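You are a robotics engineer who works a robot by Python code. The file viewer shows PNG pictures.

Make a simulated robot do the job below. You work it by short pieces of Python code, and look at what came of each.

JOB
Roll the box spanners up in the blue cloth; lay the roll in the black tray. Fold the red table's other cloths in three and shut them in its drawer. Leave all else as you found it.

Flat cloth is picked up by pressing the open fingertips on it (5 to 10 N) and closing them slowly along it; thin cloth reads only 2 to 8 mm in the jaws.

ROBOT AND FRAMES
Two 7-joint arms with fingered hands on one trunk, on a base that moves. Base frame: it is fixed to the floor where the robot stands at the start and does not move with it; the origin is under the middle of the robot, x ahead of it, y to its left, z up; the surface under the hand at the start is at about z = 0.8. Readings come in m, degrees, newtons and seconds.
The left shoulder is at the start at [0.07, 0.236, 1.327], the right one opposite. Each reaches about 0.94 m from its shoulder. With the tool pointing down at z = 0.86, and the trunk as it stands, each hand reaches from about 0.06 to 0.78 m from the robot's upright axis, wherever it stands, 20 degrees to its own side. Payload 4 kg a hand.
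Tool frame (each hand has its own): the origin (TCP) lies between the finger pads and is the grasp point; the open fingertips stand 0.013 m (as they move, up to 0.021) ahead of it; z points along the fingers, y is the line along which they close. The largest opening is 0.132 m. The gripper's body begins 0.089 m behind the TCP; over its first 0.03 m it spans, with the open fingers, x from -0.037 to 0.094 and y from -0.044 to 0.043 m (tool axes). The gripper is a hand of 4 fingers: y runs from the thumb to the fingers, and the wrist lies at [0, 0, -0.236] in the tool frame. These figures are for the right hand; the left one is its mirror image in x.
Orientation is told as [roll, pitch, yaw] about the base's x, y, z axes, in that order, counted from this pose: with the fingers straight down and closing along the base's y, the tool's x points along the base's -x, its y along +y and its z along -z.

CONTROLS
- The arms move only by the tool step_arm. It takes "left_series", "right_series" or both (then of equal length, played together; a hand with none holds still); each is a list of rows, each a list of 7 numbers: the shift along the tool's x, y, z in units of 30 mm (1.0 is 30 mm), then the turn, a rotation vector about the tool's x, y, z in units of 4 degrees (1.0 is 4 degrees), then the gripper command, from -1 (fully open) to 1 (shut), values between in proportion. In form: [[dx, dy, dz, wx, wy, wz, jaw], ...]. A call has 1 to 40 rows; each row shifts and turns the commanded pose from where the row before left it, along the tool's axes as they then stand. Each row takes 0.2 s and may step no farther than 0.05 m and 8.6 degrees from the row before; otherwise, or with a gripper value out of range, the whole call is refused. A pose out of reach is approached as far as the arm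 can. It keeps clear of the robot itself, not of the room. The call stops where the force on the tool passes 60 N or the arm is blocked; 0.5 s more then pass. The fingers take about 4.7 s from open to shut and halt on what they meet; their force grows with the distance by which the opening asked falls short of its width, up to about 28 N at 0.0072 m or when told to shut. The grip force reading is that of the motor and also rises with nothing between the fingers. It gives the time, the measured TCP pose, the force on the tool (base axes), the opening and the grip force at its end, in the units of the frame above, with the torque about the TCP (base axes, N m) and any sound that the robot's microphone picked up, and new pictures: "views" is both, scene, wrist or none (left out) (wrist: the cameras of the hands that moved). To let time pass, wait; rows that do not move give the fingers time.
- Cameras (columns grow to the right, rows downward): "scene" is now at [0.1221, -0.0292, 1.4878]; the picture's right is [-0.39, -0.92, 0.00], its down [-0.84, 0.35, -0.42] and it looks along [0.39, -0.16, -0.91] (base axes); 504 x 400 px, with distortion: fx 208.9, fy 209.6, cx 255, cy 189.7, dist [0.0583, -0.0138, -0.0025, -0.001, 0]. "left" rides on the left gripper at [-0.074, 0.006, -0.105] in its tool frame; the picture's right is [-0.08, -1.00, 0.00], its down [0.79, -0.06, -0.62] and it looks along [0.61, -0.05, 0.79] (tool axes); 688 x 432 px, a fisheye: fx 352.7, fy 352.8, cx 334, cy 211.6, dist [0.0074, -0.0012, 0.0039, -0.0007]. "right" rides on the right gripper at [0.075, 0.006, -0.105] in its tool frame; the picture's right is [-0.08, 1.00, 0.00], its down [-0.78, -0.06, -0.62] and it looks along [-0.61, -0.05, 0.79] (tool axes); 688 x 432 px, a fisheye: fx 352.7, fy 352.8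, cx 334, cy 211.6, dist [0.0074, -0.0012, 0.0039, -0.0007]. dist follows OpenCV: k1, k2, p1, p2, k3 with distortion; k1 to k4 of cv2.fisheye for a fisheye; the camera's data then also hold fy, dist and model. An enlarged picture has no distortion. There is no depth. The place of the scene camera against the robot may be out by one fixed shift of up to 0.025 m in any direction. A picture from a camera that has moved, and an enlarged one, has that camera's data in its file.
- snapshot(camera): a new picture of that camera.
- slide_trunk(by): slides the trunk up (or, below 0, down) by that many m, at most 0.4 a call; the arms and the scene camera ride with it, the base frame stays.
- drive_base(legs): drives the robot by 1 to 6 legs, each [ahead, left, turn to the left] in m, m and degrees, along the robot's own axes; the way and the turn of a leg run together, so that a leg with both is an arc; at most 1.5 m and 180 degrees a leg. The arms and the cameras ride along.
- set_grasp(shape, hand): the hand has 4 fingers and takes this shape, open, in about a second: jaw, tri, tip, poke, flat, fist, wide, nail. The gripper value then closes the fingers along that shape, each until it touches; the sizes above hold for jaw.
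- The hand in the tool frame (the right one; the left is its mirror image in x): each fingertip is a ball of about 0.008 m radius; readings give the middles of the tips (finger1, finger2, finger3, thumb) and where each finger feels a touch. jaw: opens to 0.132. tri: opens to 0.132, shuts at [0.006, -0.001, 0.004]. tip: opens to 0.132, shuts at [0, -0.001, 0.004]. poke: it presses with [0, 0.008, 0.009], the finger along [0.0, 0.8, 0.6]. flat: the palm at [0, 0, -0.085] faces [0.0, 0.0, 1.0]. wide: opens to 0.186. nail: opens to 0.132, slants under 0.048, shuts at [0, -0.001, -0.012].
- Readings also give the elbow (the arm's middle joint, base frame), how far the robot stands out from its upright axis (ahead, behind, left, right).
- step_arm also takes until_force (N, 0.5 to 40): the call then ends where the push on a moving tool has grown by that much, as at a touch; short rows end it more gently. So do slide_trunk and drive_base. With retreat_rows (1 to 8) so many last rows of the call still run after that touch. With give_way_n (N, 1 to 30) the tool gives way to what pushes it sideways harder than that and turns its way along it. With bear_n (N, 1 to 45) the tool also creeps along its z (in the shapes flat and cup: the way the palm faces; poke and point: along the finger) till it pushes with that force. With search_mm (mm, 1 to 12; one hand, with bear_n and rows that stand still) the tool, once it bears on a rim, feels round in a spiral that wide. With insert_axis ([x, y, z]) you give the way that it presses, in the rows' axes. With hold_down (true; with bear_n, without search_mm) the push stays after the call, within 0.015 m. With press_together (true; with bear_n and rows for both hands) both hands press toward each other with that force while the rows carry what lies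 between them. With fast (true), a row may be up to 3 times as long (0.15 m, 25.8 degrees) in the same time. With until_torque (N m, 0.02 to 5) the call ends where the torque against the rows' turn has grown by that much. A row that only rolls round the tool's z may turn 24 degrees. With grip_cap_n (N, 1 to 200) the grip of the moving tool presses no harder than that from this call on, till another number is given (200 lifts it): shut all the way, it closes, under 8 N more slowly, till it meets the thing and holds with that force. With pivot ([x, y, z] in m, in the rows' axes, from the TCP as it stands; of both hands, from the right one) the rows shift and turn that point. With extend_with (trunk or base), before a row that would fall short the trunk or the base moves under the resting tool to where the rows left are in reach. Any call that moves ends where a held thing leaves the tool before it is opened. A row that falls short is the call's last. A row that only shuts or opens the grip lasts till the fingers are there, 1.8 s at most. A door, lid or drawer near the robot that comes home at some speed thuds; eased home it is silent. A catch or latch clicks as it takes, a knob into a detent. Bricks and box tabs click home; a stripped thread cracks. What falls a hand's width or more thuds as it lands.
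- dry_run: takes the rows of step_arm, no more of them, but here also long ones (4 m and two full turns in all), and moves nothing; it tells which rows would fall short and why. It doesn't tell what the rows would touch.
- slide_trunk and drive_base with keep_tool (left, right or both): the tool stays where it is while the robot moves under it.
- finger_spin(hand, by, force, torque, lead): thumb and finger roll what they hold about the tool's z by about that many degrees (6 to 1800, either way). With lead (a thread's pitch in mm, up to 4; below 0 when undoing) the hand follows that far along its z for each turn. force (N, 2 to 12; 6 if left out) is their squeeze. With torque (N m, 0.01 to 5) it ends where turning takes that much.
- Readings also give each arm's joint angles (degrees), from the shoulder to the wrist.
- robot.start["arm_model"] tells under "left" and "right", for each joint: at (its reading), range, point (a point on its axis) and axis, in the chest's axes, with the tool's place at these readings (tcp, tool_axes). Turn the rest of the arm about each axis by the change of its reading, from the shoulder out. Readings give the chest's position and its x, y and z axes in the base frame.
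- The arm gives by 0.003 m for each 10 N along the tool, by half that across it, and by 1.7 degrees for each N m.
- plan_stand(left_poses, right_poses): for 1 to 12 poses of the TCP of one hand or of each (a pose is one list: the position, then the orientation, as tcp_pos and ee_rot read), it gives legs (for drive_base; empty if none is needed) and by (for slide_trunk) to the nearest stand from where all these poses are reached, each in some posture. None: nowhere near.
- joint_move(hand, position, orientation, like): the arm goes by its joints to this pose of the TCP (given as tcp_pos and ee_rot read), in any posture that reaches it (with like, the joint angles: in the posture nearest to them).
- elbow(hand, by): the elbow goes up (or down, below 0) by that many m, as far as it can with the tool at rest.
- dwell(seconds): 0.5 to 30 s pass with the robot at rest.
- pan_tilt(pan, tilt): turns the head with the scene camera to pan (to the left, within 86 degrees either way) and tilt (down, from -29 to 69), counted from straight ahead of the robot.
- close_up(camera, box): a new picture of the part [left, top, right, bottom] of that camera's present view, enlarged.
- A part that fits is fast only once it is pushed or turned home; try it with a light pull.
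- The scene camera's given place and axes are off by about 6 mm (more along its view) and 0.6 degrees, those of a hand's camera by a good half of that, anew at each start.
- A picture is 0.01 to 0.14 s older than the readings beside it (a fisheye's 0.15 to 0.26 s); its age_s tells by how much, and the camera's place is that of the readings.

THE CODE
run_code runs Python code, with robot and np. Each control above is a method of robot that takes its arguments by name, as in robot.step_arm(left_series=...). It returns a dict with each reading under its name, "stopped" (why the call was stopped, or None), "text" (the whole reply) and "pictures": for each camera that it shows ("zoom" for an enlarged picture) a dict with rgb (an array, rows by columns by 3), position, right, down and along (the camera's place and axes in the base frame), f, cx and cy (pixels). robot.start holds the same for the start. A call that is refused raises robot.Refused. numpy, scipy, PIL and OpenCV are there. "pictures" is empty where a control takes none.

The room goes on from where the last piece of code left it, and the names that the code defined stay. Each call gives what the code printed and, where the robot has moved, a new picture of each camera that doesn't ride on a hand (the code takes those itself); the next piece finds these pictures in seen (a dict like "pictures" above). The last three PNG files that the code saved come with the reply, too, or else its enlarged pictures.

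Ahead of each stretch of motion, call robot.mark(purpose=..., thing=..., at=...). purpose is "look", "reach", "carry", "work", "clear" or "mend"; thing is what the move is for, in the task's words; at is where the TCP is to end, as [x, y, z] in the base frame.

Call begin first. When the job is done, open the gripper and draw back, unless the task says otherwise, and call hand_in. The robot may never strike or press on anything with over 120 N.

Request:
begin()

```text
The code runs in /workdir/runs/start0.
time_s: 0.0
left_tcp_pos: [0.4667, 0.1226, 0.8187]
left_ee_rot: [0.1, 0.2, -0.4]
left_force: [0.0, 0.0, 0.0]
left_ft_torque: [0.0, 0.0, 0.0]
left_gripper_width: 0.1318
left_finger_force: 0.1
left_shape: jaw
left_fingertips: [[-0.0227, 0.0736, 0.0049], [-0.0009, 0.0739, 0.0051], [0.023, 0.0738, 0.0041], [-0.0001, -0.0757, 0.0038]]
left_joint angles: [7.3, 4.8, -26.2, 101.5, 25.2, -107.6, 91.1]
left_elbow: [0.1419, 0.2499, 0.9862]
right_tcp_pos: [0.4828, -0.3057, 0.8663]
right_ee_rot: [0.3, 0.3, 0.2]
right_force: [0.0, 0.0, 0.0]
right_ft_torque: [0.0, 0.0, 0.0]
right_gripper_width: 0.1318
right_finger_force: 0.0
right_shape: jaw
right_fingertips: [[0.0229, 0.0737, 0.0049], [-0.0007, 0.0739, 0.005], [-0.0232, 0.074, 0.0047], [-0.0003, -0.0747, 0.0032]]
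right_joint angles: [8.5, -2.8, 15.1, 106.3, -11.4, -114.4, -94.3]
right_elbow: [0.151, -0.2268, 0.988]
trunk travel left (down, up): [-0.806, 0.134]
robot x, y, heading: [-0.0025, 0.0001, -0.0]
stands out: [0.57, 0.29, 0.31, 0.4]
chest position: [0.0034, -0.0006, 1.327]
chest axes: [[1.0, 0.0, -0.0026], [0.0, 1.0, 0.0004], [0.0026, -0.0004, 1.0]]
head pan, tilt: [-22.8, 64.8]
at 0 s; pictures: scene
```

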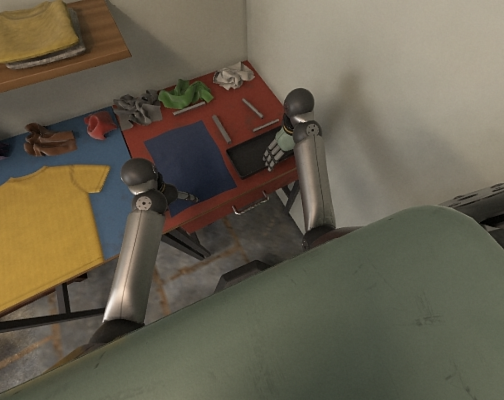

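```python
import numpy as np, cv2
from PIL import Image
print(robot.start.keys())
s=robot.start['pictures']['scene']
print({k:v for k,v in s.items() if k!='rgb'})
print(robot.start['arm_model'])
r=robot.close_up(camera='scene',box=[100,50,320,230])
print(r['text'])
print({k:v for k,v in r['pictures']['zoom'].items() if k!='rgb'}, r['pictures']['zoom']['rgb'].shape)
```

```text
dict_keys(['stopped', 'text', 'time_s', 'left_tcp_pos', 'left_ee_rot', 'left_force', 'left_ft_torque', 'left_gripper_width', 'left_finger_force', 'left_shape', 'left_fingertips', 'left_joint angles', 'left_elbow', 'right_tcp_pos', 'right_ee_rot', 'right_force', 'right_ft_torque', 'right_gripper_width', 'right_finger_force', 'right_shape', 'right_fingertips', 'right_joint angles', 'right_elbow', 'trunk travel left (down, up)', 'robot x, y, heading', 'stands out', 'chest position', 'chest axes', 'head pan, tilt', 'pictures', 'arm_model'])
{'position': array([ 0.1221, -0.0292,  1.4878]), 'right': array([-3.874e-01, -9.219e-01,  7.000e-04]), 'down': array([-0.8353,  0.3506, -0.4235]), 'along': array([ 0.3902, -0.1646, -0.9059]), 'f': 208.9, 'cx': 255.0, 'cy': 189.7, 'fy': 209.6, 'dist': array([ 0.0583, -0.0138, -0.0025, -0.001 ,  0.    ]), 'model': 'radial', 'age_s': 0.096}
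{'left': {'at': [7.29, 4.75, -26.24, 101.53, 25.17, -107.64, 91.1], 'range': [[-66.0, 170.0], [-23.0, 147.0], [-147.0, 147.0], [2.0, 144.0], [-84.0, 84.0], [-115.0, 115.0], [-172.0, 172.0]], 'point': [[0.0666, 0.1627, 0.0004], [0.0666, 0.236, 0.0004], [0.08, 0.2446, -0.1026], [0.1395, 0.2508, -0.3404], [0.3873, 0.125, -0.293], [0.462, 0.123, -0.269], [0.4621, 0.1231, -0.324]], 'axis': [[0.0, -1.0, 0.0004], [0.9916, 0.0, 0.1294], [-0.129, -0.0825, 0.9882], [-0.4288, -0.8939, -0.1306], [-0.3051, 0.0072, 0.9523], [-0.0264, -0.9997, -0.0009], [-0.0023, -0.0008, 1.0]], 'slides': [False, False, False, False, False, False, False], 'tcp': [0.4625, 0.1232, -0.5054], 'tool_axes': [[-1.0, 0.0073, -0.0023], [0.0073, 1.0, 0.0008], [0.0023, 0.0008, -1.0]]}, 'right': {'at': [8.48, -2.82, 15.07, 106.31, -11.38, -114.45, -94.32], 'range': [[-66.0, 170.0], [-23.0, 147.0], [-147.0, 147.0], [2.0, 144.0], [-84.0, 84.0], [-115.0, 115.0], [-172.0, 172.0]], 'point': [[0.0666, -0.1618, 0.0005], [0.0666, -0.235, 0.0005], [0.0822, -0.23, -0.1024], [0.1487, -0.2262, -0.3383], [0.407, -0.3007, -0.2536], [0.4783, -0.306, -0.2212], [0.4783, -0.3058, -0.2762]], 'axis': [[0.0, -1.0, 0.0004], [-0.9887, -0.0001, -0.15], [0.1498, 0.0488, -0.9875], [-0.2499, -0.9645, -0.0855], [0.4125, -0.0261, -0.9106], [-0.0721, -0.9974, -0.0041], [-0.0003, 0.0041, -1.0]], 'slides': [False, False, False, False, False, False, False], 'tcp': [0.4782, -0.305, -0.4576], 'tool_axes': [[-1.0, -0.0032, 0.0003], [-0.0032, 1.0, 0.0041], [-0.0003, 0.0041, -1.0]]}}
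2.26 times; it has an f, cx and cy of its own
{'position': array([ 0.1221, -0.0292,  1.4878]), 'right': array([-3.874e-01, -9.219e-01,  7.000e-04]), 'down': array([-0.8353,  0.3506, -0.4235]), 'along': array([ 0.3902, -0.1646, -0.9059]), 'f': 471.3, 'cx': 348.8, 'cy': 305.0, 'age_s': 0.096} (396, 504, 3)
at 0 s; pictures: 002_zoom.png
```

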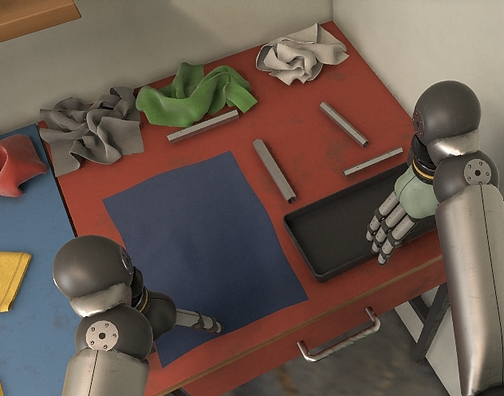

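```python
def save(p,name,scale=1):
    im=Image.fromarray(p['rgb'])
    if scale!=1: im=im.resize((int(im.width*scale),int(im.height*scale)),Image.LANCZOS)
    im.save(name)
L=robot.snapshot(camera='left')['pictures']['left']; R=robot.snapshot(camera='right')['pictures']['right']
save(L,'L.png',1.5); save(R,'R.png',1.5)
z=robot.close_up(camera='scene',box=[105,55,265,150])['pictures']['zoom']; save(z,'z.png',2)
print({k:v for k,v in L.items() if k!='rgb'})
```

```text
{'position': array([0.5417, 0.1269, 0.9237]), 'right': array([ 6.810e-02, -9.977e-01, -5.000e-04]), 'down': array([-0.7842, -0.0538,  0.6181]), 'along': array([-0.6167, -0.0417, -0.786 ]), 'f': 352.7, 'cx': 334.0, 'cy': 211.6, 'fy': 352.8, 'dist': array([ 0.0074, -0.0012,  0.0039, -0.0007]), 'model': 'fisheye', 'age_s': 0.251}
at 0 s; pictures: L.png, R.png, z.png
```

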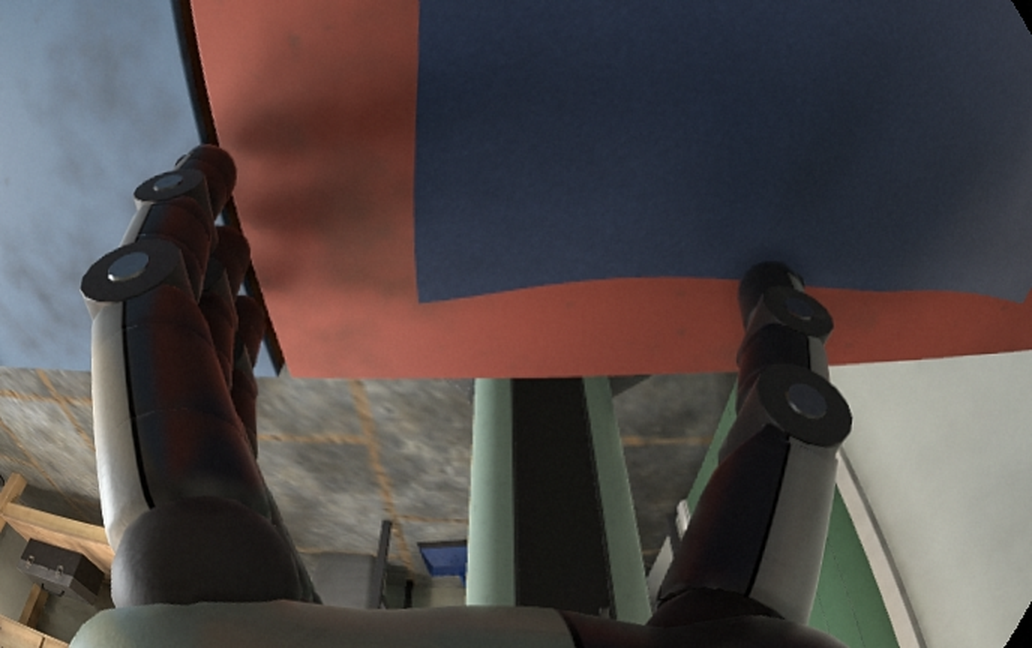

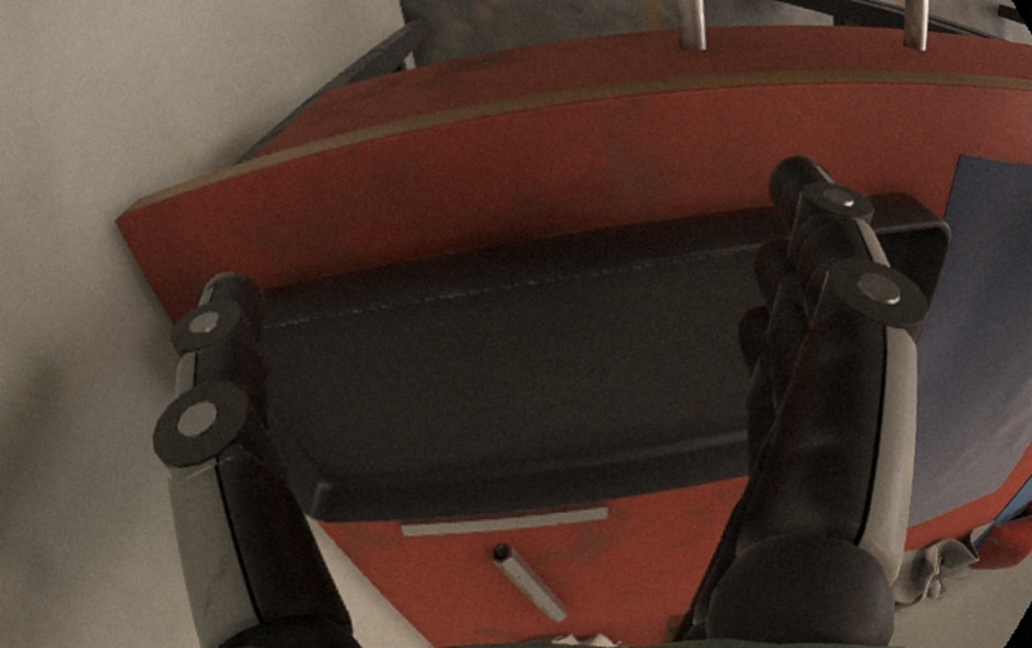

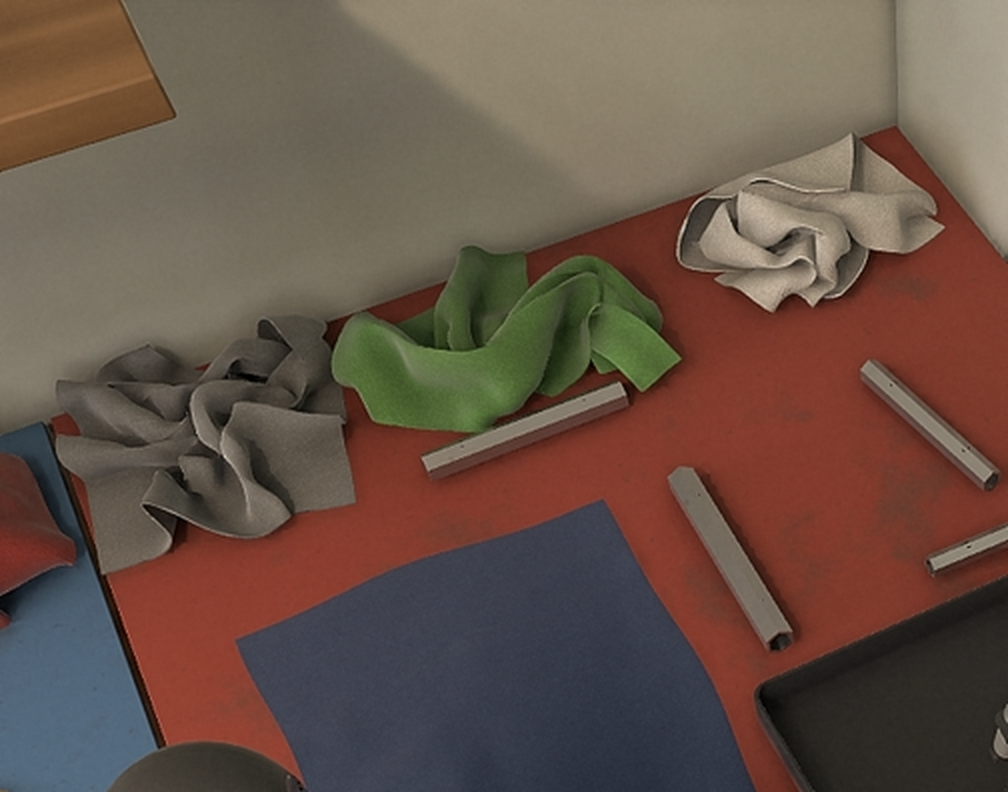

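```python
lib = r'''
import numpy as np, cv2
from PIL import Image
from scipy.spatial.transform import Rotation as Rot
def save(p,name,scale=1):
    a=p['rgb'] if isinstance(p,dict) else p
    im=Image.fromarray(a)
    if scale!=1: im=im.resize((int(im.width*scale),int(im.height*scale)),Image.LANCZOS)
    im.save(name)
def camR(p):
    M=np.array([p['right'],p['down'],p['along']],float)
    u,_,vt=np.linalg.svd(M); return u@vt
def project(p,P):
    P=np.asarray(P,float); sh=P.shape[:-1]
    c=(P.reshape(-1,3)-np.array(p['position']))@camR(p).T
    fx=p['f']; fy=p.get('fy',fx); m=p.get('model',None)
    if m=='fisheye':
        r=np.hypot(c[:,0],c[:,1]); th=np.arctan2(r,c[:,2]); k=p['dist']
        td=th*(1+k[0]*th**2+k[1]*th**4+k[2]*th**6+k[3]*th**8)
        x=c[:,0]/np.maximum(r,1e-9)*td; y=c[:,1]/np.maximum(r,1e-9)*td
        bad=th>1.45
    else:
        zz=np.maximum(c[:,2],1e-3); x=c[:,0]/zz; y=c[:,1]/zz; bad=(c[:,2]<0.01)
        if m=='radial':
            k1,k2,p1,p2,k3=p['dist']; r2=x*x+y*y; bad|=r2>3.2
            d=1+k1*r2+k2*r2**2+k3*r2**3
            x,y=x*d+2*p1*x*y+p2*(r2+2*x*x), y*d+p1*(r2+2*y*y)+2*p2*x*y
    u=fx*x+p['cx']; v=fy*y+p['cy']; u[bad]=-1e4; v[bad]=-1e4
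    return np.stack([u,v],-1).reshape(sh+(2,))
def ray(p,uv):
    uv=np.array(uv,float).reshape(1,1,2); fx=p['f']; fy=p.get('fy',fx); m=p.get('model',None)
    K=np.array([[fx,0,p['cx']],[0,fy,p['cy']],[0,0,1.]])
    if m=='fisheye':
        x=(uv[0,0,0]-p['cx'])/fx; y=(uv[0,0,1]-p['cy'])/fy; td=np.hypot(x,y); th=td; k=p['dist']
        for _ in range(10): th=td/(1+k[0]*th**2+k[1]*th**4+k[2]*th**6+k[3]*th**8)
        d=np.array([np.sin(th)*x/max(td,1e-9),np.sin(th)*y/max(td,1e-9),np.cos(th)])
    elif m=='radial':
        q=cv2.undistortPoints(uv,K,np.array(p['dist'],float))[0,0]; d=np.array([q[0],q[1],1])
    else: d=np.array([(uv[0,0,0]-p['cx'])/fx,(uv[0,0,1]-p['cy'])/fy,1])
    d=camR(p).T@d; return np.array(p['position'],float),d/np.linalg.norm(d)
def onz(p,uv,z):
    o,d=ray(p,uv); return o+d*(z-o[2])/d[2]
def tri(*obs):
    A=np.zeros((3,3)); b=np.zeros(3); rs=[ray(p,uv) for p,uv in obs]
    for o,d in rs:
        M=np.eye(3)-np.outer(d,d); A+=M; b+=M@o
    X=np.linalg.solve(A,b)
    return X,[float(np.linalg.norm(np.cross(X-o,d))) for o,d in rs]
def ortho(p,z,xr,yr,res=0.001,grid=0.05,gain=1.0,gamma=1.0):
    xs=np.arange(xr[1],xr[0],-res); ys=np.arange(yr[1],yr[0],-res)
    X,Y=np.meshgrid(xs,ys,indexing='ij')
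    uv=project(p,np.stack([X,Y,np.full_like(X,z)],-1)).astype(np.float32)
    im=cv2.remap(p['rgb'],uv[...,0],uv[...,1],cv2.INTER_CUBIC)
    if gain!=1 or gamma!=1: im=(np.clip((im/255.*gain),0,1)**gamma*255).astype(np.uint8)
    if grid:
        ov=im.copy()
        for x in np.arange(np.ceil(xr[0]/grid)*grid,xr[1]+1e-9,grid):
            r=int(round((xr[1]-x)/res)); cv2.line(ov,(0,r),(im.shape[1],r),(255,255,255),1)
        for y in np.arange(np.ceil(yr[0]/grid)*grid,yr[1]+1e-9,grid):
            c=int(round((yr[1]-y)/res)); cv2.line(ov,(c,0),(c,im.shape[0]),(255,255,255),1)
        im=cv2.addWeighted(im,0.8,ov,0.2,0)
        for x in np.arange(np.ceil(xr[0]/grid)*grid,xr[1]+1e-9,grid):
            r=int(round((xr[1]-x)/res)); cv2.putText(im,'%.2f'%x,(2,r+4),0,0.4,(255,255,0),1,cv2.LINE_AA)
        for y in np.arange(np.ceil(yr[0]/grid)*grid,yr[1]+1e-9,grid):
            c=int(round((yr[1]-y)/res)); cv2.putText(im,'%.2f'%y,(c-16,12),0,0.4,(255,255,0),1,cv2.LINE_AA)
    return im
R0=np.diag([-1.,1,-1])
def rpy2R(e): return Rot.from_euler('xyz',e,degrees=True).as_matrix()@R0
def R2rpy(R): return Rot.from_matrix(R@R0.T).as_euler('xyz',degrees=True)
'''
open('lib.py','w').write(lib); exec(lib)
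np.set_printoptions(precision=4,suppress=True)
S0=robot.snapshot(camera='scene')['pictures']['scene']
Z0=robot.close_up(camera='scene',box=[105,50,305,225])['pictures']['zoom']
L0,R0p=L,R
save(ortho(Z0,0.8,(0.3,1.05),(-0.55,0.35),0.001),'o.png')
save(ortho(L0,0.8,(0.3,0.7),(-0.25,0.35),0.001),'oL.png')
save(ortho(R0p,0.8,(0.3,1.0),(-0.55,0.25),0.001),'oR.png')
```

```text
at 0 s; pictures: o.png, oL.png, oR.png
```

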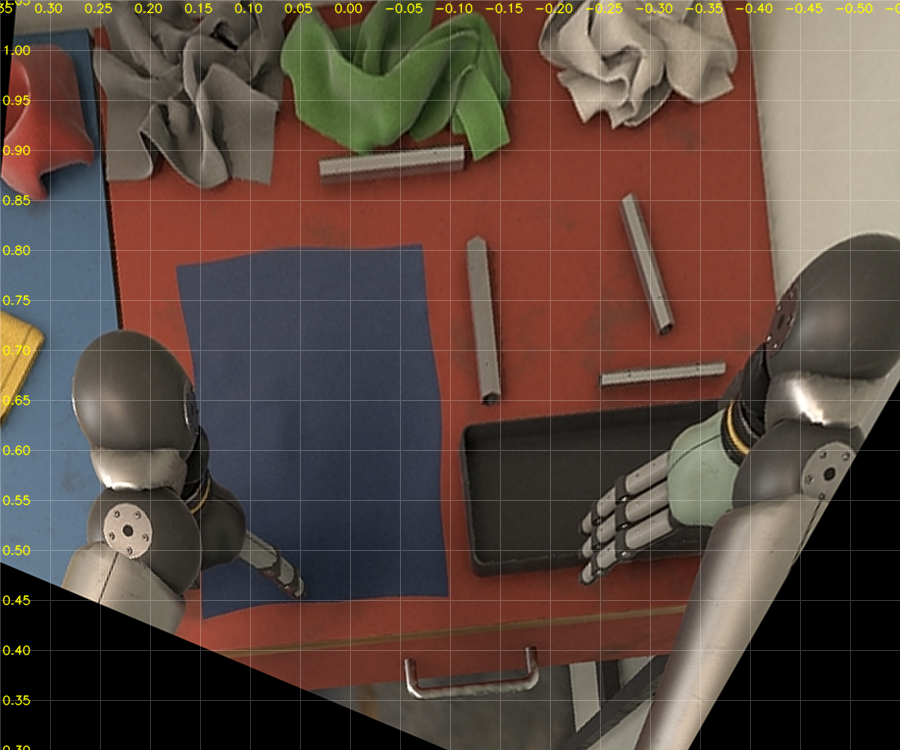

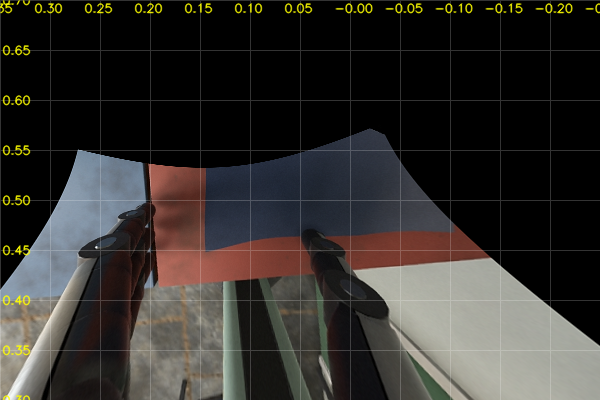

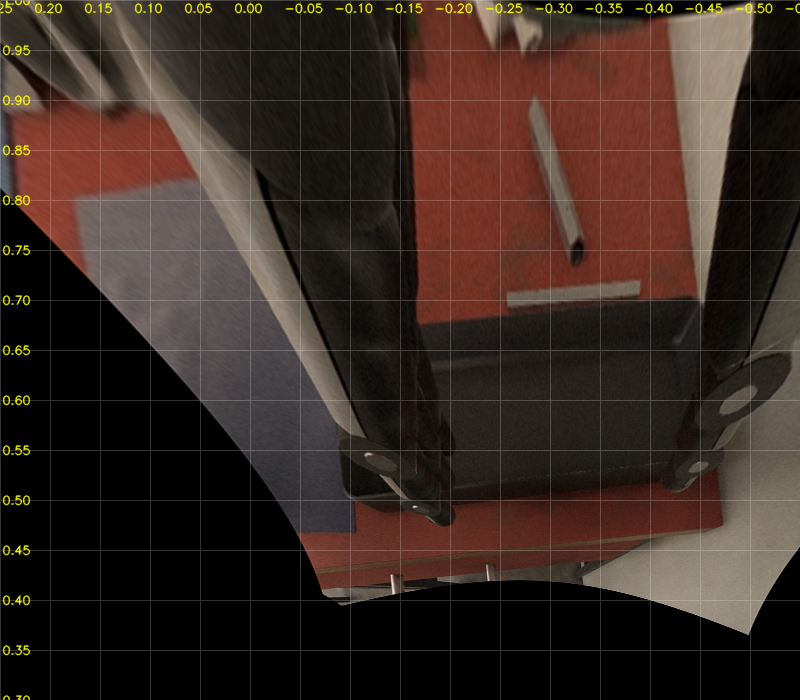

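```python
def zoom(box,cam='scene'): return robot.close_up(camera=cam,box=[int(b) for b in box])['pictures']['zoom']
a=zoom([160,170,340,310]); save(a,'a.png',2)
b=zoom([0,0,200,160]); save(b,'b.png',2)
Za,Zb=a,b
```

```text
at 0 s; pictures: a.png, b.png
```

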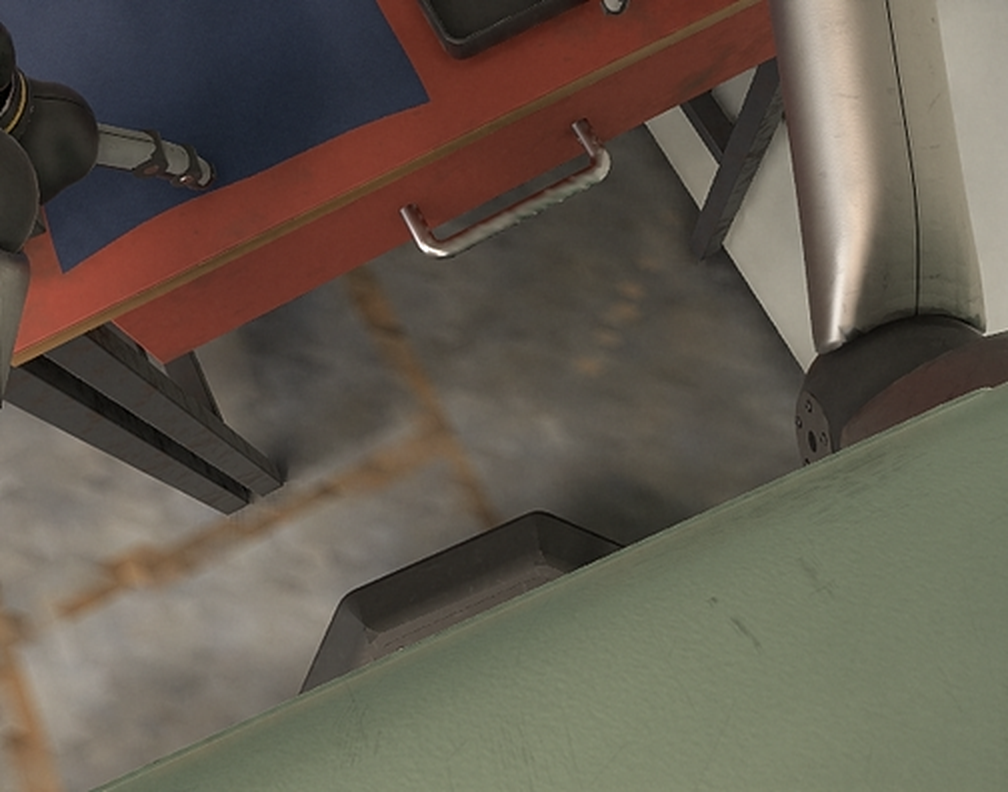

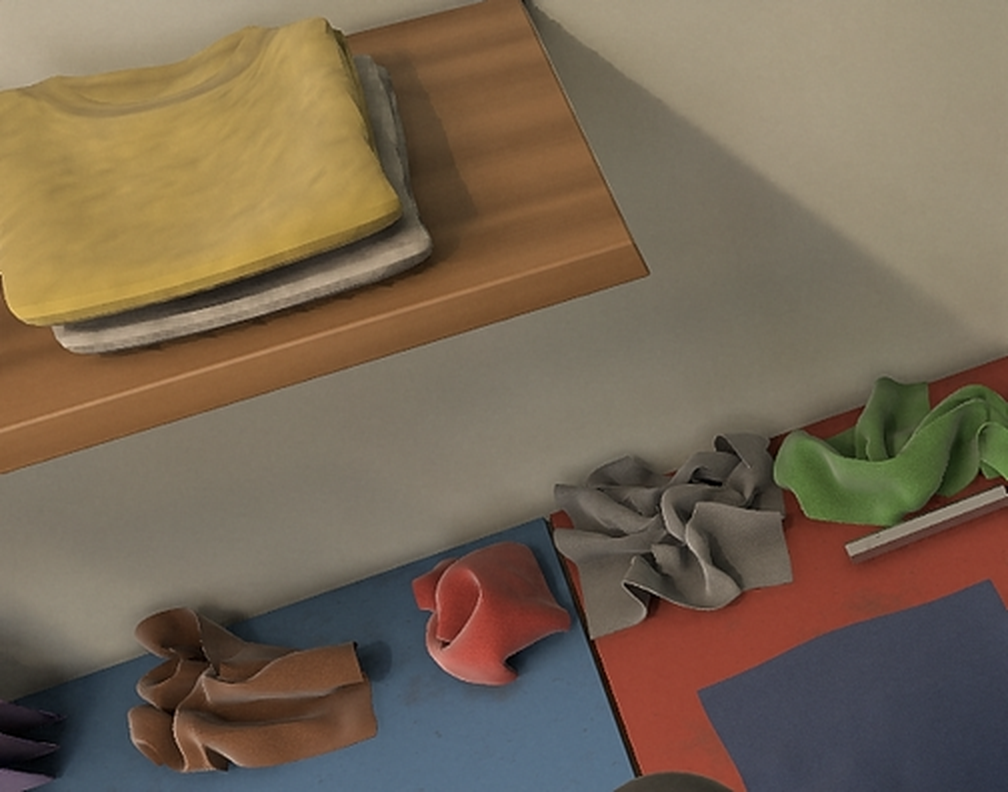

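```python
def sh(p,d): 
    q=dict(p); q['position']=np.array(p['position'])+d; return q
D=np.array([0.015,-0.004,0])
A=sh(Za,D);B=sh(Zb,D)
for n,uv in dict(wall1=(645,125),wall2=(808,372),legR=(705,258),legL=(270,490),legL2=(235,508)).items(): print(n,onz(A,np.array(uv)/2,0))
for z in (0.15,0.25,0.35): print('base',z,onz(A,np.array((540,512))/2,z),onz(A,np.array((345,597))/2,z))
# back wall
e1=onz(B,np.array((552,514))/2,0.8); e2=onz(B,np.array((0,700))/2,0.8); print('back edge',e1,e2)
Zs=sh(Z0,D)
u=np.array([np.cos(np.radians(5.3)),np.sin(np.radians(5.3)),0])
def onplane(p,uv,P,n):
    o,d=ray(p,uv); return o+d*((P-o)@n)/(d@n)
sb=onplane(B,np.array((522,0))/2,e1+u*0.01,u); print('shelf back corner top',sb)
print('shelf front top',onz(B,np.array((632,238))/2,sb[2]))
# drawer front
F=np.array([0.413,0.193,0.8])
for n,uv in dict(dl_bottom=(165,365),dl_top=(110,322),h1=(408,212),h2=(580,125),br=(775,55)).items(): print(n,onplane(A,np.array(uv)/2,F+u*0.0,u),onplane(A,np.array(uv)/2,F+u*0.02,u))
print(tri((A,np.array((408,212))/2),(R0p,np.array((917,46))/1.5)))
print(tri((A,np.array((580,125))/2),(R0p,np.array((694,46))/1.5)))
print('cloth nr', tri((A,np.array((430,99))/2),(R0p,np.array((960,155))/1.5),(L0,np.array((1024,302))/1.5)))
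print('cloth nr', tri((R0p,np.array((960,155))/1.5),(L0,np.array((1024,302))/1.5)))
print('cloth nl', tri((A,np.array((63,272))/2),(L0,np.array((420,302))/1.5)))
```

```text
wall1 [ 0.7037 -0.444   0.    ]
wall2 [ 0.3139 -0.4879  0.    ]
legR [ 0.499 -0.435  0.   ]
legL [0.4394 0.1804 0.    ]
legL2 [0.4358 0.2255 0.    ]
base 0.15 [ 0.2743 -0.1028  0.15  ] [0.2751 0.1189 0.15  ]
base 0.25 [ 0.264  -0.0976  0.25  ] [0.2648 0.1075 0.25  ]
base 0.35 [ 0.2538 -0.0924  0.35  ] [0.2545 0.0962 0.35  ]
back edge [1.0354 0.2503 0.8   ] [1.0002 0.6746 0.8   ]
shelf back corner top [1.0615 0.0769 1.1259]
shelf front top [0.7968 0.0511 1.1259]
dl_bottom [0.4188 0.1305 0.6483] [0.4379 0.1416 0.5915]
dl_top [0.4187 0.1319 0.7661] [0.4377 0.1431 0.7173]
h1 [ 0.4371 -0.0668  0.7094] [ 0.4574 -0.0691  0.6567]
h2 [ 0.4498 -0.2037  0.7143] [ 0.471  -0.2152  0.6619]
br [ 0.4662 -0.381   0.6638] [ 0.4885 -0.4045  0.608 ]
(array([ 0.434 , -0.0668,  0.715 ]), [0.0008633700282431376, 0.0008633700282432072])
(array([ 0.4509, -0.2057,  0.7076]), [0.0016044221041624303, 0.0016044221041625272])
cloth nr (array([ 0.4689, -0.1036,  0.8002]), [0.000864594836223108, 0.0009659736059692194, 0.0006087294006825211])
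cloth nr (array([ 0.4684, -0.1048,  0.8001]), [0.00030606814035310387, 0.00030606814035313027])
cloth nl (array([0.4475, 0.1439, 0.7981]), [0.0007497966650642941, 0.000749796665064234])
at 0 s; pictures: none, as the robot has not moved
```

```python
a=zoom([165,90,245,150]); save(a,'a.png',2)
b=zoom([210,85,290,145]); save(b,'b.png',2)
Zs1,Zs2=a,b
c=zoom([0,0,504,400]); save(c,'c.png',2); print({k:v for k,v in c.items() if k!='rgb'})
# column position from the left camera
for uv in [(475,380),(610,378),(512,380),(583,378),(466,600),(650,600),(512,600),(610,600)]:
    o,d=ray(L0,np.array(uv)/1.5); print(uv,[ (o+d*(x-o[0])/d[0]).round(3) for x in (0.0,0.1)])
```

```text
{'position': array([ 0.1221, -0.0292,  1.4878]), 'right': array([-0.3874, -0.9219,  0.0007]), 'down': array([-0.8353,  0.3506, -0.4235]), 'along': array([ 0.3902, -0.1646, -0.9059]), 'f': 215.3, 'cx': 254.0, 'cy': 186.7, 'age_s': 0.096}
(475, 380) [array([0.   , 0.128, 0.383]), array([0.1  , 0.128, 0.483])]
(610, 378) [array([ 0.   , -0.074,  0.366]), array([ 0.1  , -0.037,  0.469])]
(512, 380) [array([0.   , 0.074, 0.379]), array([0.1  , 0.084, 0.479])]
(583, 378) [array([ 0.   , -0.032,  0.368]), array([ 0.1  , -0.003,  0.471])]
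(466, 600) [array([0.   , 0.127, 0.714]), array([0.1  , 0.127, 0.752])]
(650, 600) [array([ 0.   , -0.072,  0.716]), array([ 0.1  , -0.036,  0.755])]
(512, 600) [array([0.   , 0.078, 0.712]), array([0.1  , 0.087, 0.751])]
(610, 600) [array([ 0.   , -0.027,  0.713]), array([0.1  , 0.001, 0.752])]
at 0 s; pictures: a.png, b.png, c.png
```

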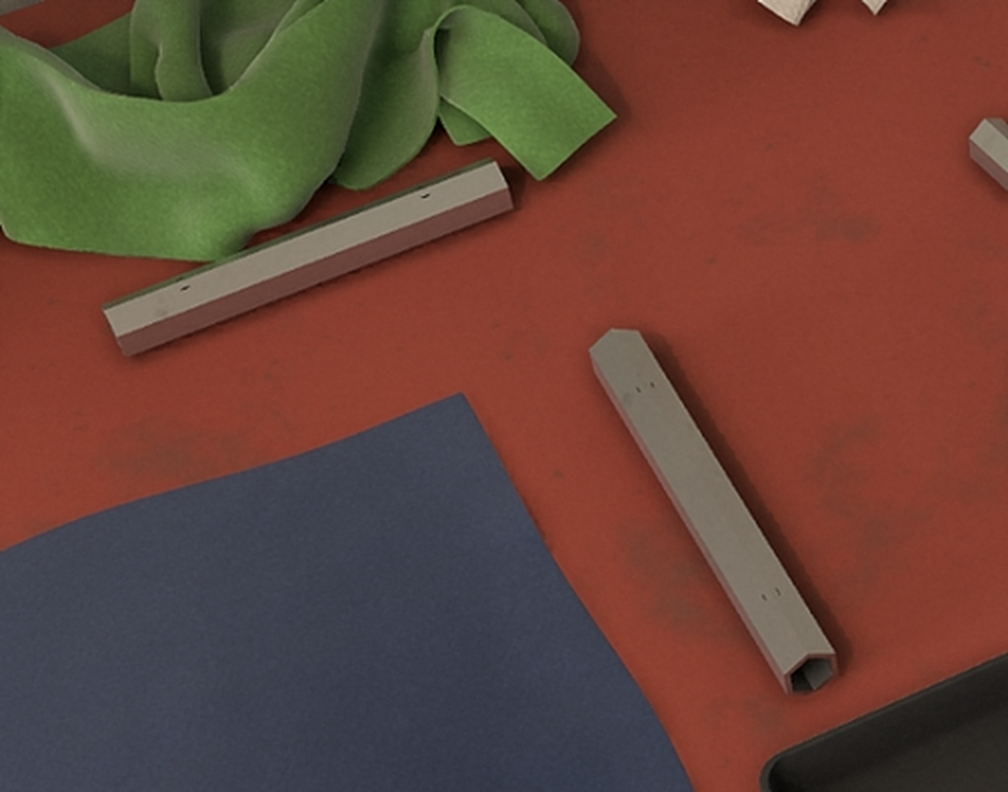

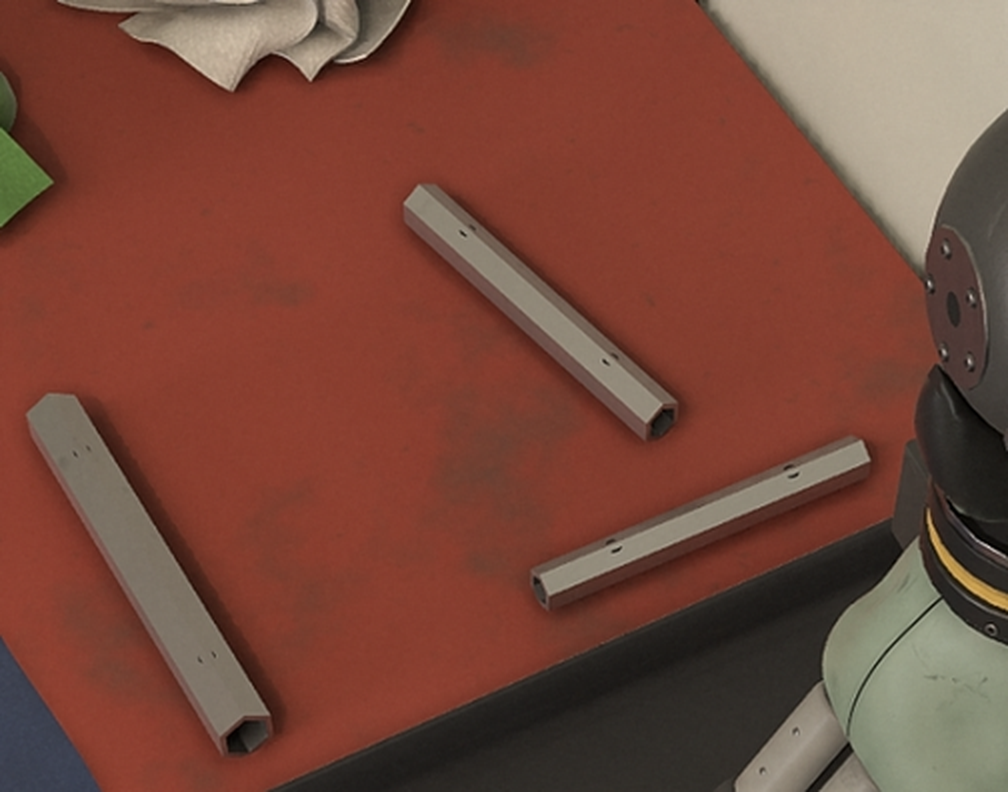

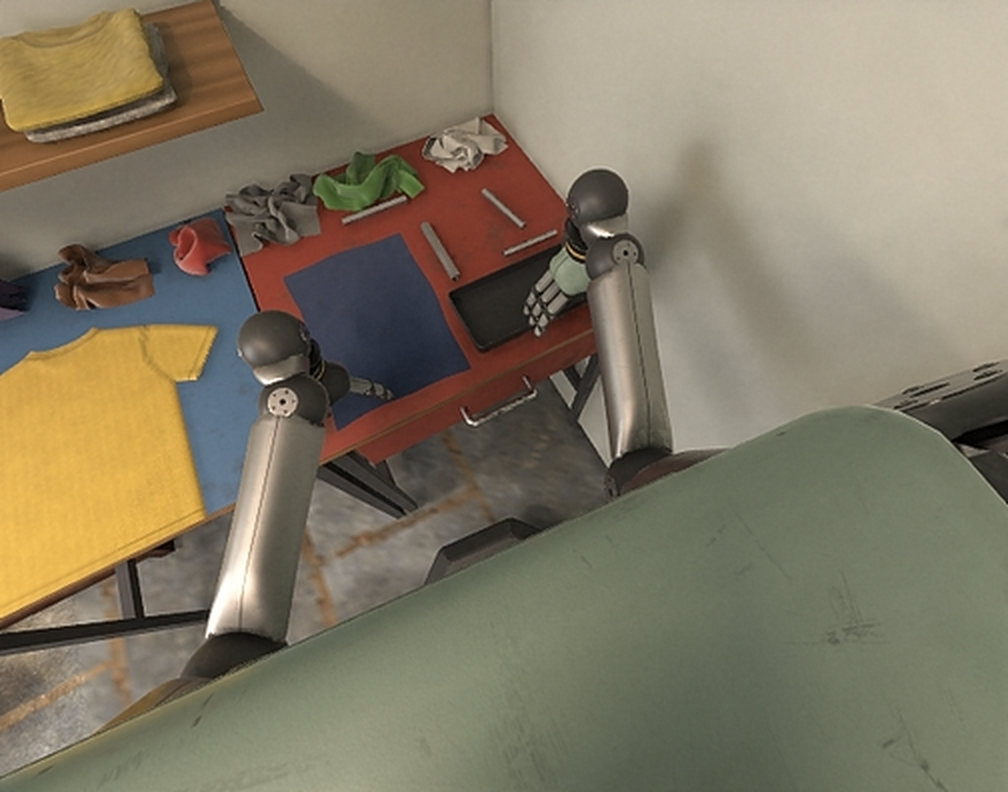

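```python
lib2 = r'''
from scipy.optimize import least_squares
from scipy.spatial.transform import Slerp
AM=robot.start['arm_model']
def fk(hand,q,chest=None):
    m=AM[hand]; Rr=np.eye(3); t=np.zeros(3); pts=[]
    for i in range(7):
        a=np.array(m['axis'][i]); a/=np.linalg.norm(a); p=np.array(m['point'][i])
        pts.append(Rr@p+t)
        Ri=Rot.from_rotvec(a*np.radians(q[i]-m['at'][i])).as_matrix()
        t=Rr@(p-Ri@p)+t; Rr=Rr@Ri
    P=Rr@np.array(m['tcp'])+t; Rt=Rr@np.array(m['tool_axes']).T
    if chest is not None:
        c,Rc=chest; P=Rc@P+c; Rt=Rc@Rt; pts=[Rc@x+c for x in pts]
    return P,Rt,pts
def chest_at(x,y,hd,dz=0): return (np.array([x+0.005,y,1.327+dz]),Rot.from_euler('z',hd,degrees=True).as_matrix())
def chest_now(): return (np.array(ST['chest position']),np.array(ST['chest axes']).T)
def ik(hand,P,Rt,chest,q0=None,w=0.00002):
    m=AM[hand]; rg=np.array(m['range']); q0=np.array(m['at'] if q0 is None else q0,float)
    q0=np.clip(q0,rg[:,0]+1.01,rg[:,1]-1.01)
    def f(q):
        p,r,_=fk(hand,q,chest)
        return np.r_[p-P,0.2*Rot.from_matrix(r@Rt.T).as_rotvec(),w*(q-q0)]
    s=least_squares(f,q0,bounds=(rg[:,0]+1,rg[:,1]-1))
    e=f(s.x); return s.x,np.linalg.norm(e[:3]),np.degrees(np.linalg.norm(e[3:6])/0.2),fk(hand,s.x,chest)[2][3]
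def Rz(a): return Rot.from_euler('z',a,degrees=True).as_matrix()
def Rv(ax,a): ax=np.array(ax,float); return Rot.from_rotvec(ax/np.linalg.norm(ax)*np.radians(a)).as_matrix()
def ori(yaw,tilt=0,tdir=0):
    # yaw of the tool; then the fingers are tilted by tilt toward the heading tdir
    d=np.radians(tdir); return Rv([np.sin(d),-np.cos(d),0],tilt)@Rz(yaw)@R0
def pose(h): return np.array(ST[h+'_tcp_pos'],float),rpy2R(ST[h+'_ee_rot'])
def jw(w): return float(np.clip(1-2*w/0.132,-1,1))
def upd(r):
    for k,v in r.items():
        if k not in('pictures',): ST[k]=v
    return r
def brief(r,hs=('left','right')):
    print('t',r.get('time_s'),'stopped:',r.get('stopped'))
    for h in hs:
        print(h,'p',r[h+'_tcp_pos'],'rot',r[h+'_ee_rot'],'F',r[h+'_force'],'w',r[h+'_gripper_width'],'gf',r[h+'_finger_force'],'elb',r[h+'_elbow'],'q',r[h+'_joint angles'])
    for ln in r['text'].split('\n'):
        k=ln.split(':')[0]
        if not any(k==x for x in ['time_s','trunk travel left (down, up)','robot x, y, heading','stands out','chest position','chest axes','head pan, tilt']+[h+s for h in('left','right') for s in('_tcp_pos','_ee_rot','_force','_ft_torque','_gripper_width','_finger_force','_shape','_fingertips','_joint angles','_elbow')]): print('  |',ln)
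def dense(start,wps,blend=0.0):
    # start: (P,R,w); wps: list of (P,R,w) (None keeps). returns fine samples
    P,Rr,w=start; K=[(np.array(P,float),Rr,w)]
    for p,r,ww in wps:
        P=np.array(p,float) if p is not None else P; Rr=r if r is not None else Rr; w=ww if ww is not None else w
        K.append((P,Rr,w))
    return K
def timed(K,v=0.03,wv=7.0,gv=0.0055):
    T=[0.]
    for a,b in zip(K[:-1],K[1:]):
        ang=np.degrees(Rot.from_matrix(a[1].T@b[1]).magnitude())
        T.append(T[-1]+max(np.linalg.norm(b[0]-a[0])/v,ang/wv,abs(b[2]-a[2])/gv,1e-3))
    return np.array(T)
def sample(K,T,n,ease=True,smooth=0):
    s=np.linspace(0,1,n+1)
    if ease:
        ra=min(0.3,2.0/n); vel=np.minimum(1,np.minimum((s[1:]-0.5/n)/ra+0.15,(1-s[1:]+0.5/n)/ra+0.15)); s=np.r_[0,np.cumsum(vel)]/vel.sum()
    t=np.clip(s*T[-1],0,T[-1])
    Ps=np.stack([np.interp(t,T,[k[0][i] for k in K]) for i in range(3)],1)
    Rs=Slerp(T,Rot.from_matrix([k[1] for k in K]))(t).as_matrix(); W=np.interp(t,T,[k[2] for k in K])
    for _ in range(smooth): Ps[1:-1]=0.25*Ps[:-2]+0.5*Ps[1:-1]+0.25*Ps[2:]
    return Ps,Rs,W
def torows(Ps,Rs,W):
    rows=[]
    for i in range(1,len(Ps)):
        d=Rs[i-1].T@(Ps[i]-Ps[i-1])/0.03; r=np.degrees(Rot.from_matrix(Rs[i-1].T@Rs[i]).as_rotvec())/4
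        rows.append([float(x) for x in np.r_[d,r,jw(W[i])]])
    return rows
def plan(left=None,right=None,v=0.03,wv=6.5,gv=0.0055,ease=True,smooth=1,n=None,start=None):
    Ks={}
    for h,w in(('left',left),('right',right)):
        if w is not None:
            st=(start or {}).get(h) or (pose(h)+(GW[h],))
            K=dense(st,w); Ks[h]=(K,timed(K,v,wv,gv))
    if n is None: n=int(np.ceil(max(T[-1] for K,T in Ks.values())))+(2 if ease else 0)
    n=max(n,1)
    return {h:sample(K,T,n,ease and n>3,smooth) for h,(K,T) in Ks.items()}
def play(pl,hold=0,**kw):
    rows={h:torows(*x) for h,x in pl.items()}
    for h in rows: rows[h]+= [[0,0,0,0,0,0,rows[h][-1][6]]]*hold
    n=len(next(iter(rows.values()))); r=None
    for i in range(0,n,40):
        r=upd(robot.step_arm(**{h+'_series':x[i:i+40] for h,x in rows.items()},**kw))
        if r['stopped']: break
    for h in pl: GW[h]=float(pl[h][2][-1])
    return r
def go(left=None,right=None,v=0.03,wv=6.5,gv=0.0055,ease=True,smooth=1,n=None,hold=0,start=None,**kw):
    return play(plan(left,right,v,wv,gv,ease,smooth,n,start),hold,**kw)
def dry(pl):
    rows={h:torows(*x) for h,x in pl.items()}
    return robot.dry_run(**{h+'_series':x[:40] for h,x in rows.items()})['text']
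def snap(c): return robot.snapshot(camera=c)['pictures'][c]
def zoom(box,cam='scene'): return robot.close_up(camera=cam,box=[int(b) for b in box])['pictures']['zoom']
def sh(p,d):
    q=dict(p); q['position']=np.array(p['position'])+d; return q
'''
open('lib2.py','w').write(lib2); exec(lib2)
ST={}; upd(robot.start); GW={'left':0.132,'right':0.132}
for h in ('left','right'):
    P,Rt,pts=fk(h,ST[h+'_joint angles'],chest_now()); print(P,R2rpy(Rt),pts[3])
A1=sh(Zs1,D);A2=sh(Zs2,D)
def sp(p,a,b,d):
    a=onz(p,np.array(a)/2,0.8+d/2); b=onz(p,np.array(b)/2,0.8+d/2); c=(a+b)/2; v=b-a
    print(c,np.linalg.norm(v),np.degrees(np.arctan2(v[1],v[0]))); return c
sp(A1,(503,184),(116,331),.018); sp(A1,(811,674),(615,350),.02); sp(A2,(661,420),(421,203),.016); sp(A2,(862,456),(541,590),.014)
print('widths',np.linalg.norm(onz(A1,(785/2,680/2),.81)-onz(A1,(837/2,668/2),.81)),np.linalg.norm(onz(A2,(643/2,428/2),.808)-onz(A2,(679/2,412/2),.808)))
for bx,dz in((0.15,0),(0.15,0.08),(0.18,0.0),(0.12,0)):
    ch=chest_at(bx,0,5.3,dz); print('base',bx,dz)
    for h,P,Rr in [('left',(0.89,-0.047,0.817),ori(-84,0)),('right',(0.89,-0.047,0.817),ori(-84,0)),('right',(0.89,-0.047,0.817),ori(-84,15,5)),('right',(0.68,-0.32,0.815),ori(-84)),
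       ('left',(0.72,0.04,0.82),ori(-85,-25,5)),('left',(0.72,0.04,0.84),ori(-85,60,5)),('left',(0.54,0.02,0.82),ori(-85,-25,5)),('left',(0.5,0.02,0.84),ori(-85,60,5))]:
        q,e,ea,el=ik(h,np.array(P),Rr,ch,q0=[20,10,-20 if h=='left' else 20,80,0,-90,0]); print(' ',h,P,q.round(0),round(e,4),round(ea,1),el.round(2))
```

```text
[0.4649 0.1236 0.8203] [ 0.1156 -0.0085 -0.34  ] [0.1421 0.2507 0.9864]
[ 0.4807 -0.3058  0.8681] [0.2334 0.1076 0.1496] [ 0.1513 -0.2268  0.9882]
[ 0.8896 -0.046   0.809 ] 0.1405853283256051 95.88166633061677
[ 0.7329 -0.1355  0.81  ] 0.15183398553455313 5.672623310841562
[ 0.791  -0.2981  0.808 ] 0.13076713498022316 16.799232248357722
[ 0.6831 -0.3126  0.807 ] 0.12169290219716447 95.1911864856973
widths 0.016707952851656514 0.014168688225073911
base 0.15 0
  left (0.89, -0.047, 0.817) [ 58. -22. -18.  14. -11. -62.  39.] 0.0439 12.6 [0.5  0.13 1.19]
  right (0.89, -0.047, 0.817) [ 62.  -9.  -5.  10.   0. -70.  10.] 0.0078 2.4 [ 0.55 -0.14  1.19]
  right (0.89, -0.047, 0.817) [ 41.  -7. -11.  46.   6. -73.   6.] 0.0 0.0 [ 0.49 -0.15  1.09]
  right (0.68, -0.32, 0.815) [  10.    2.   20.   94.   -8. -105.  -13.] 0.0 0.0 [ 0.33 -0.24  0.99]
  left (0.72, 0.04, 0.82) [ 58. -20.  -3.  11.   0. -94.  20.] 0.0015 0.5 [0.5  0.15 1.18]
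  left (0.72, 0.04, 0.84) [  1.  -3. -48.  89.  49. -30.  -2.] 0.0 0.0 [0.23 0.21 0.98]
  left (0.54, 0.02, 0.82) [   7.  -15.  -22.   86.    0. -114.   26.] 0.0228 7.2 [0.28 0.15 1.  ]
  left (0.5, 0.02, 0.84) [  61.   -1. -140.  111.    2. -111.  138.] 0.0 0.0 [0.49 0.24 1.14]
base 0.15 0.08
  left (0.89, -0.047, 0.817) [ 53. -22. -19.  12.  -4. -52.  33.] 0.065 16.0 [0.48 0.13 1.24]
  right (0.89, -0.047, 0.817) [ 55.  -9.  -6.  10.  -0. -59.  10.] 0.0259 7.1 [ 0.54 -0.15  1.24]
  right (0.89, -0.047, 0.817) [ 53.  -9. -11.  11.   1. -50.  13.] 0.0013 0.3 [ 0.53 -0.14  1.23]
  right (0.68, -0.32, 0.815) [  9.   3.  19.  83.  -9. -92. -11.] 0.0 0.0 [ 0.33 -0.25  1.07]
  left (0.72, 0.04, 0.82) [ 52. -19.  -4.  10.  -0. -83.  19.] 0.0171 5.6 [0.49 0.15 1.23]
  left (0.72, 0.04, 0.84) [  2.  -5. -46.  73.  42. -20.   8.] 0.0 0.0 [0.24 0.19 1.06]
  left (0.54, 0.02, 0.82) [  12.  -14.  -24.   69.   12. -109.   16.] 0.0 0.0 [0.31 0.15 1.09]
  left (0.5, 0.02, 0.84) [-26.   1. -54.  92.  54.  -5.  -1.] 0.0 0.0 [0.07 0.21 1.09]
base 0.18 0.0
  left (0.89, -0.047, 0.817) [ 57. -22. -20.  16. -14. -66.  44.] 0.0311 9.3 [0.52 0.13 1.18]
  right (0.89, -0.047, 0.817) [ 51.  -9.  -7.  29.   3. -81.   8.] 0.0 0.0 [ 0.55 -0.14  1.14]
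  right (0.89, -0.047, 0.817) [ 34.  -6. -13.  58.   6. -78.   8.] 0.0 0.0 [ 0.49 -0.16  1.06]
  right (0.68, -0.32, 0.815) [   6.   -0.   21.  100.   -8. -106.  -14.] 0.0 0.0 [ 0.34 -0.23  0.98]
  left (0.72, 0.04, 0.82) [  42.  -19.  -11.   39.    8. -107.   14.] 0.0 0.0 [0.48 0.14 1.11]
  left (0.72, 0.04, 0.84) [ -3.  -2. -49.  93.  50. -29.  -5.] 0.0 0.0 [0.23 0.21 0.98]
  left (0.54, 0.02, 0.82) [   1.  -13.  -25.   93.    0. -114.   27.] 0.0231 8.4 [0.27 0.15 0.99]
  left (0.5, 0.02, 0.84) [  58.   -1. -141.  113.   -0. -114.  141.] 0.0013 0.6 [0.51 0.24 1.13]
base 0.12 0
  left (0.89, -0.047, 0.817) [ 59. -22. -17.  13.  -8. -58.  36.] 0.0579 15.8 [0.47 0.13 1.19]
  right (0.89, -0.047, 0.817) [ 62.  -9.  -4.  10.  -0. -67.   9.] 0.0206 6.1 [ 0.52 -0.14  1.2 ]
  right (0.89, -0.047, 0.817) [ 51.  -9.  -8.  28.   5. -65.   6.] 0.0 0.0 [ 0.49 -0.15  1.14]
  right (0.68, -0.32, 0.815) [  15.    3.   19.   88.   -8. -103.  -12.] 0.0 0.0 [ 0.33 -0.25  1.  ]
  left (0.72, 0.04, 0.82) [ 59. -20.  -2.  10.  -0. -91.  20.] 0.0125 4.2 [0.48 0.15 1.19]
  left (0.72, 0.04, 0.84) [  6.  -3. -47.  84.  46. -32.   1.] 0.0 0.0 [0.23 0.2  0.99]
  left (0.54, 0.02, 0.82) [  13.  -17.  -20.   78.    0. -114.   25.] 0.021 5.3 [0.29 0.14 1.01]
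  left (0.5, 0.02, 0.84) [-27.  -0. -54. 106.  56. -13. -14.] 0.0 0.0 [0.03 0.2  1.01]
at 0 s; pictures: none, as the robot has not moved
```

```python
robot.mark(purpose='reach',thing='box spanners',at=[0.50,-0.28,0.91])
pl=plan(left=[((0.467,0.14,0.86),ori(-10,8,0),0.12),((0.47,0.27,0.91),ori(-45,25,0),0.085)],
        right=[((0.50,-0.28,0.91),ori(0,15,0),0.085)])
print(dry(pl))
r=play(pl); brief(r)
r=upd(robot.drive_base(legs=[[0.14,0,5.3]])); brief(r); print(r['robot x, y, heading'],r['chest position'],r['right_fingertips'])
```

```text
every row is in reach
left fingertips at the last pose, as now bent (base frame): [[0.533, 0.306, 0.935], [0.518, 0.323, 0.929], [0.504, 0.339, 0.922], [0.422, 0.216, 0.884]]
right fingertips at the last pose, as now bent (base frame): [[0.478, -0.206, 0.9], [0.5, -0.206, 0.906], [0.522, -0.206, 0.912], [0.5, -0.355, 0.907]]
t 3.5 stopped: None
left p [0.4687, 0.2708, 0.9112] rot [18.3, -17.4, -47.7] F [-1.4, -0.6, 0.0] w 0.0842 gf 0.1 elb [0.042, 0.2319, 0.98] q [-9.8, -0.8, 3.1, 129.1, 14.4, -94.3, 27.7]
right p [0.4984, -0.2795, 0.9117] rot [-0.2, -15.1, 0.1] F [-0.3, 0.3, -0.1] w 0.0832 gf 0.0 elb [0.121, -0.206, 0.983] q [3.4, -6.1, 13.0, 119.0, -11.8, -106.5, -92.8]
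  | left joints allow a turn about the tool's z of: [80.0, -170.0]
  | right joints allow a turn about the tool's z of: [300.0, -40.0]
t 5.4 stopped: None
left p [0.5817, 0.3171, 0.9112] rot [18.3, -17.4, -42.6] F [-1.5, -0.8, -0.3] w 0.0842 gf 0.1 elb [0.1599, 0.2422, 0.9799] q [-9.8, -0.7, 2.9, 129.2, 14.4, -94.3, 27.9]
right p [0.6613, -0.2271, 0.9113] rot [-0.2, -15.0, 5.2] F [0.0, -0.3, 0.0] w 0.0832 gf 0.1 elb [0.2789, -0.1882, 0.983] q [3.4, -6.1, 12.9, 119.0, -11.8, -106.4, -92.7]
[0.1409, 0.0066, 5.3] [0.1421, 0.0063, 1.327] [[0.0238, 0.0495, 0.0043], [0.0003, 0.0494, 0.0053], [-0.0224, 0.0498, 0.0052], [-0.0004, -0.052, 0.0044]]
at 5 s; pictures: scene
```

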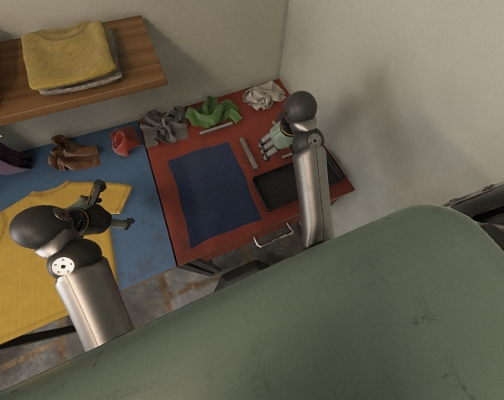

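```python
D1=Rz(5.3)@D
def sz(box): return sh(zoom(box),D1)
Z1=sz([135,70,360,270]); print({k:v for k,v in Z1.items() if k!='rgb'})
save(ortho(Z1,0.8,(0.38,1.12),(-0.5,0.35),0.0008),'o.png')
Rw=snap('right'); save(Rw,'R.png',1.5)
Z2=sz([20,5,200,150]); save(Z2,'z.png',2)
```

```text
{'position': array([ 0.2781, -0.0142,  1.4879]), 'right': array([-0.3032, -0.9529,  0.0007]), 'down': array([-0.8631,  0.2743, -0.4241]), 'along': array([ 0.4039, -0.1292, -0.9056]), 'f': 420.7, 'cx': 266.0, 'cy': 235.2, 'age_s': 0.109}
at 5 s; pictures: o.png, R.png, z.png
```

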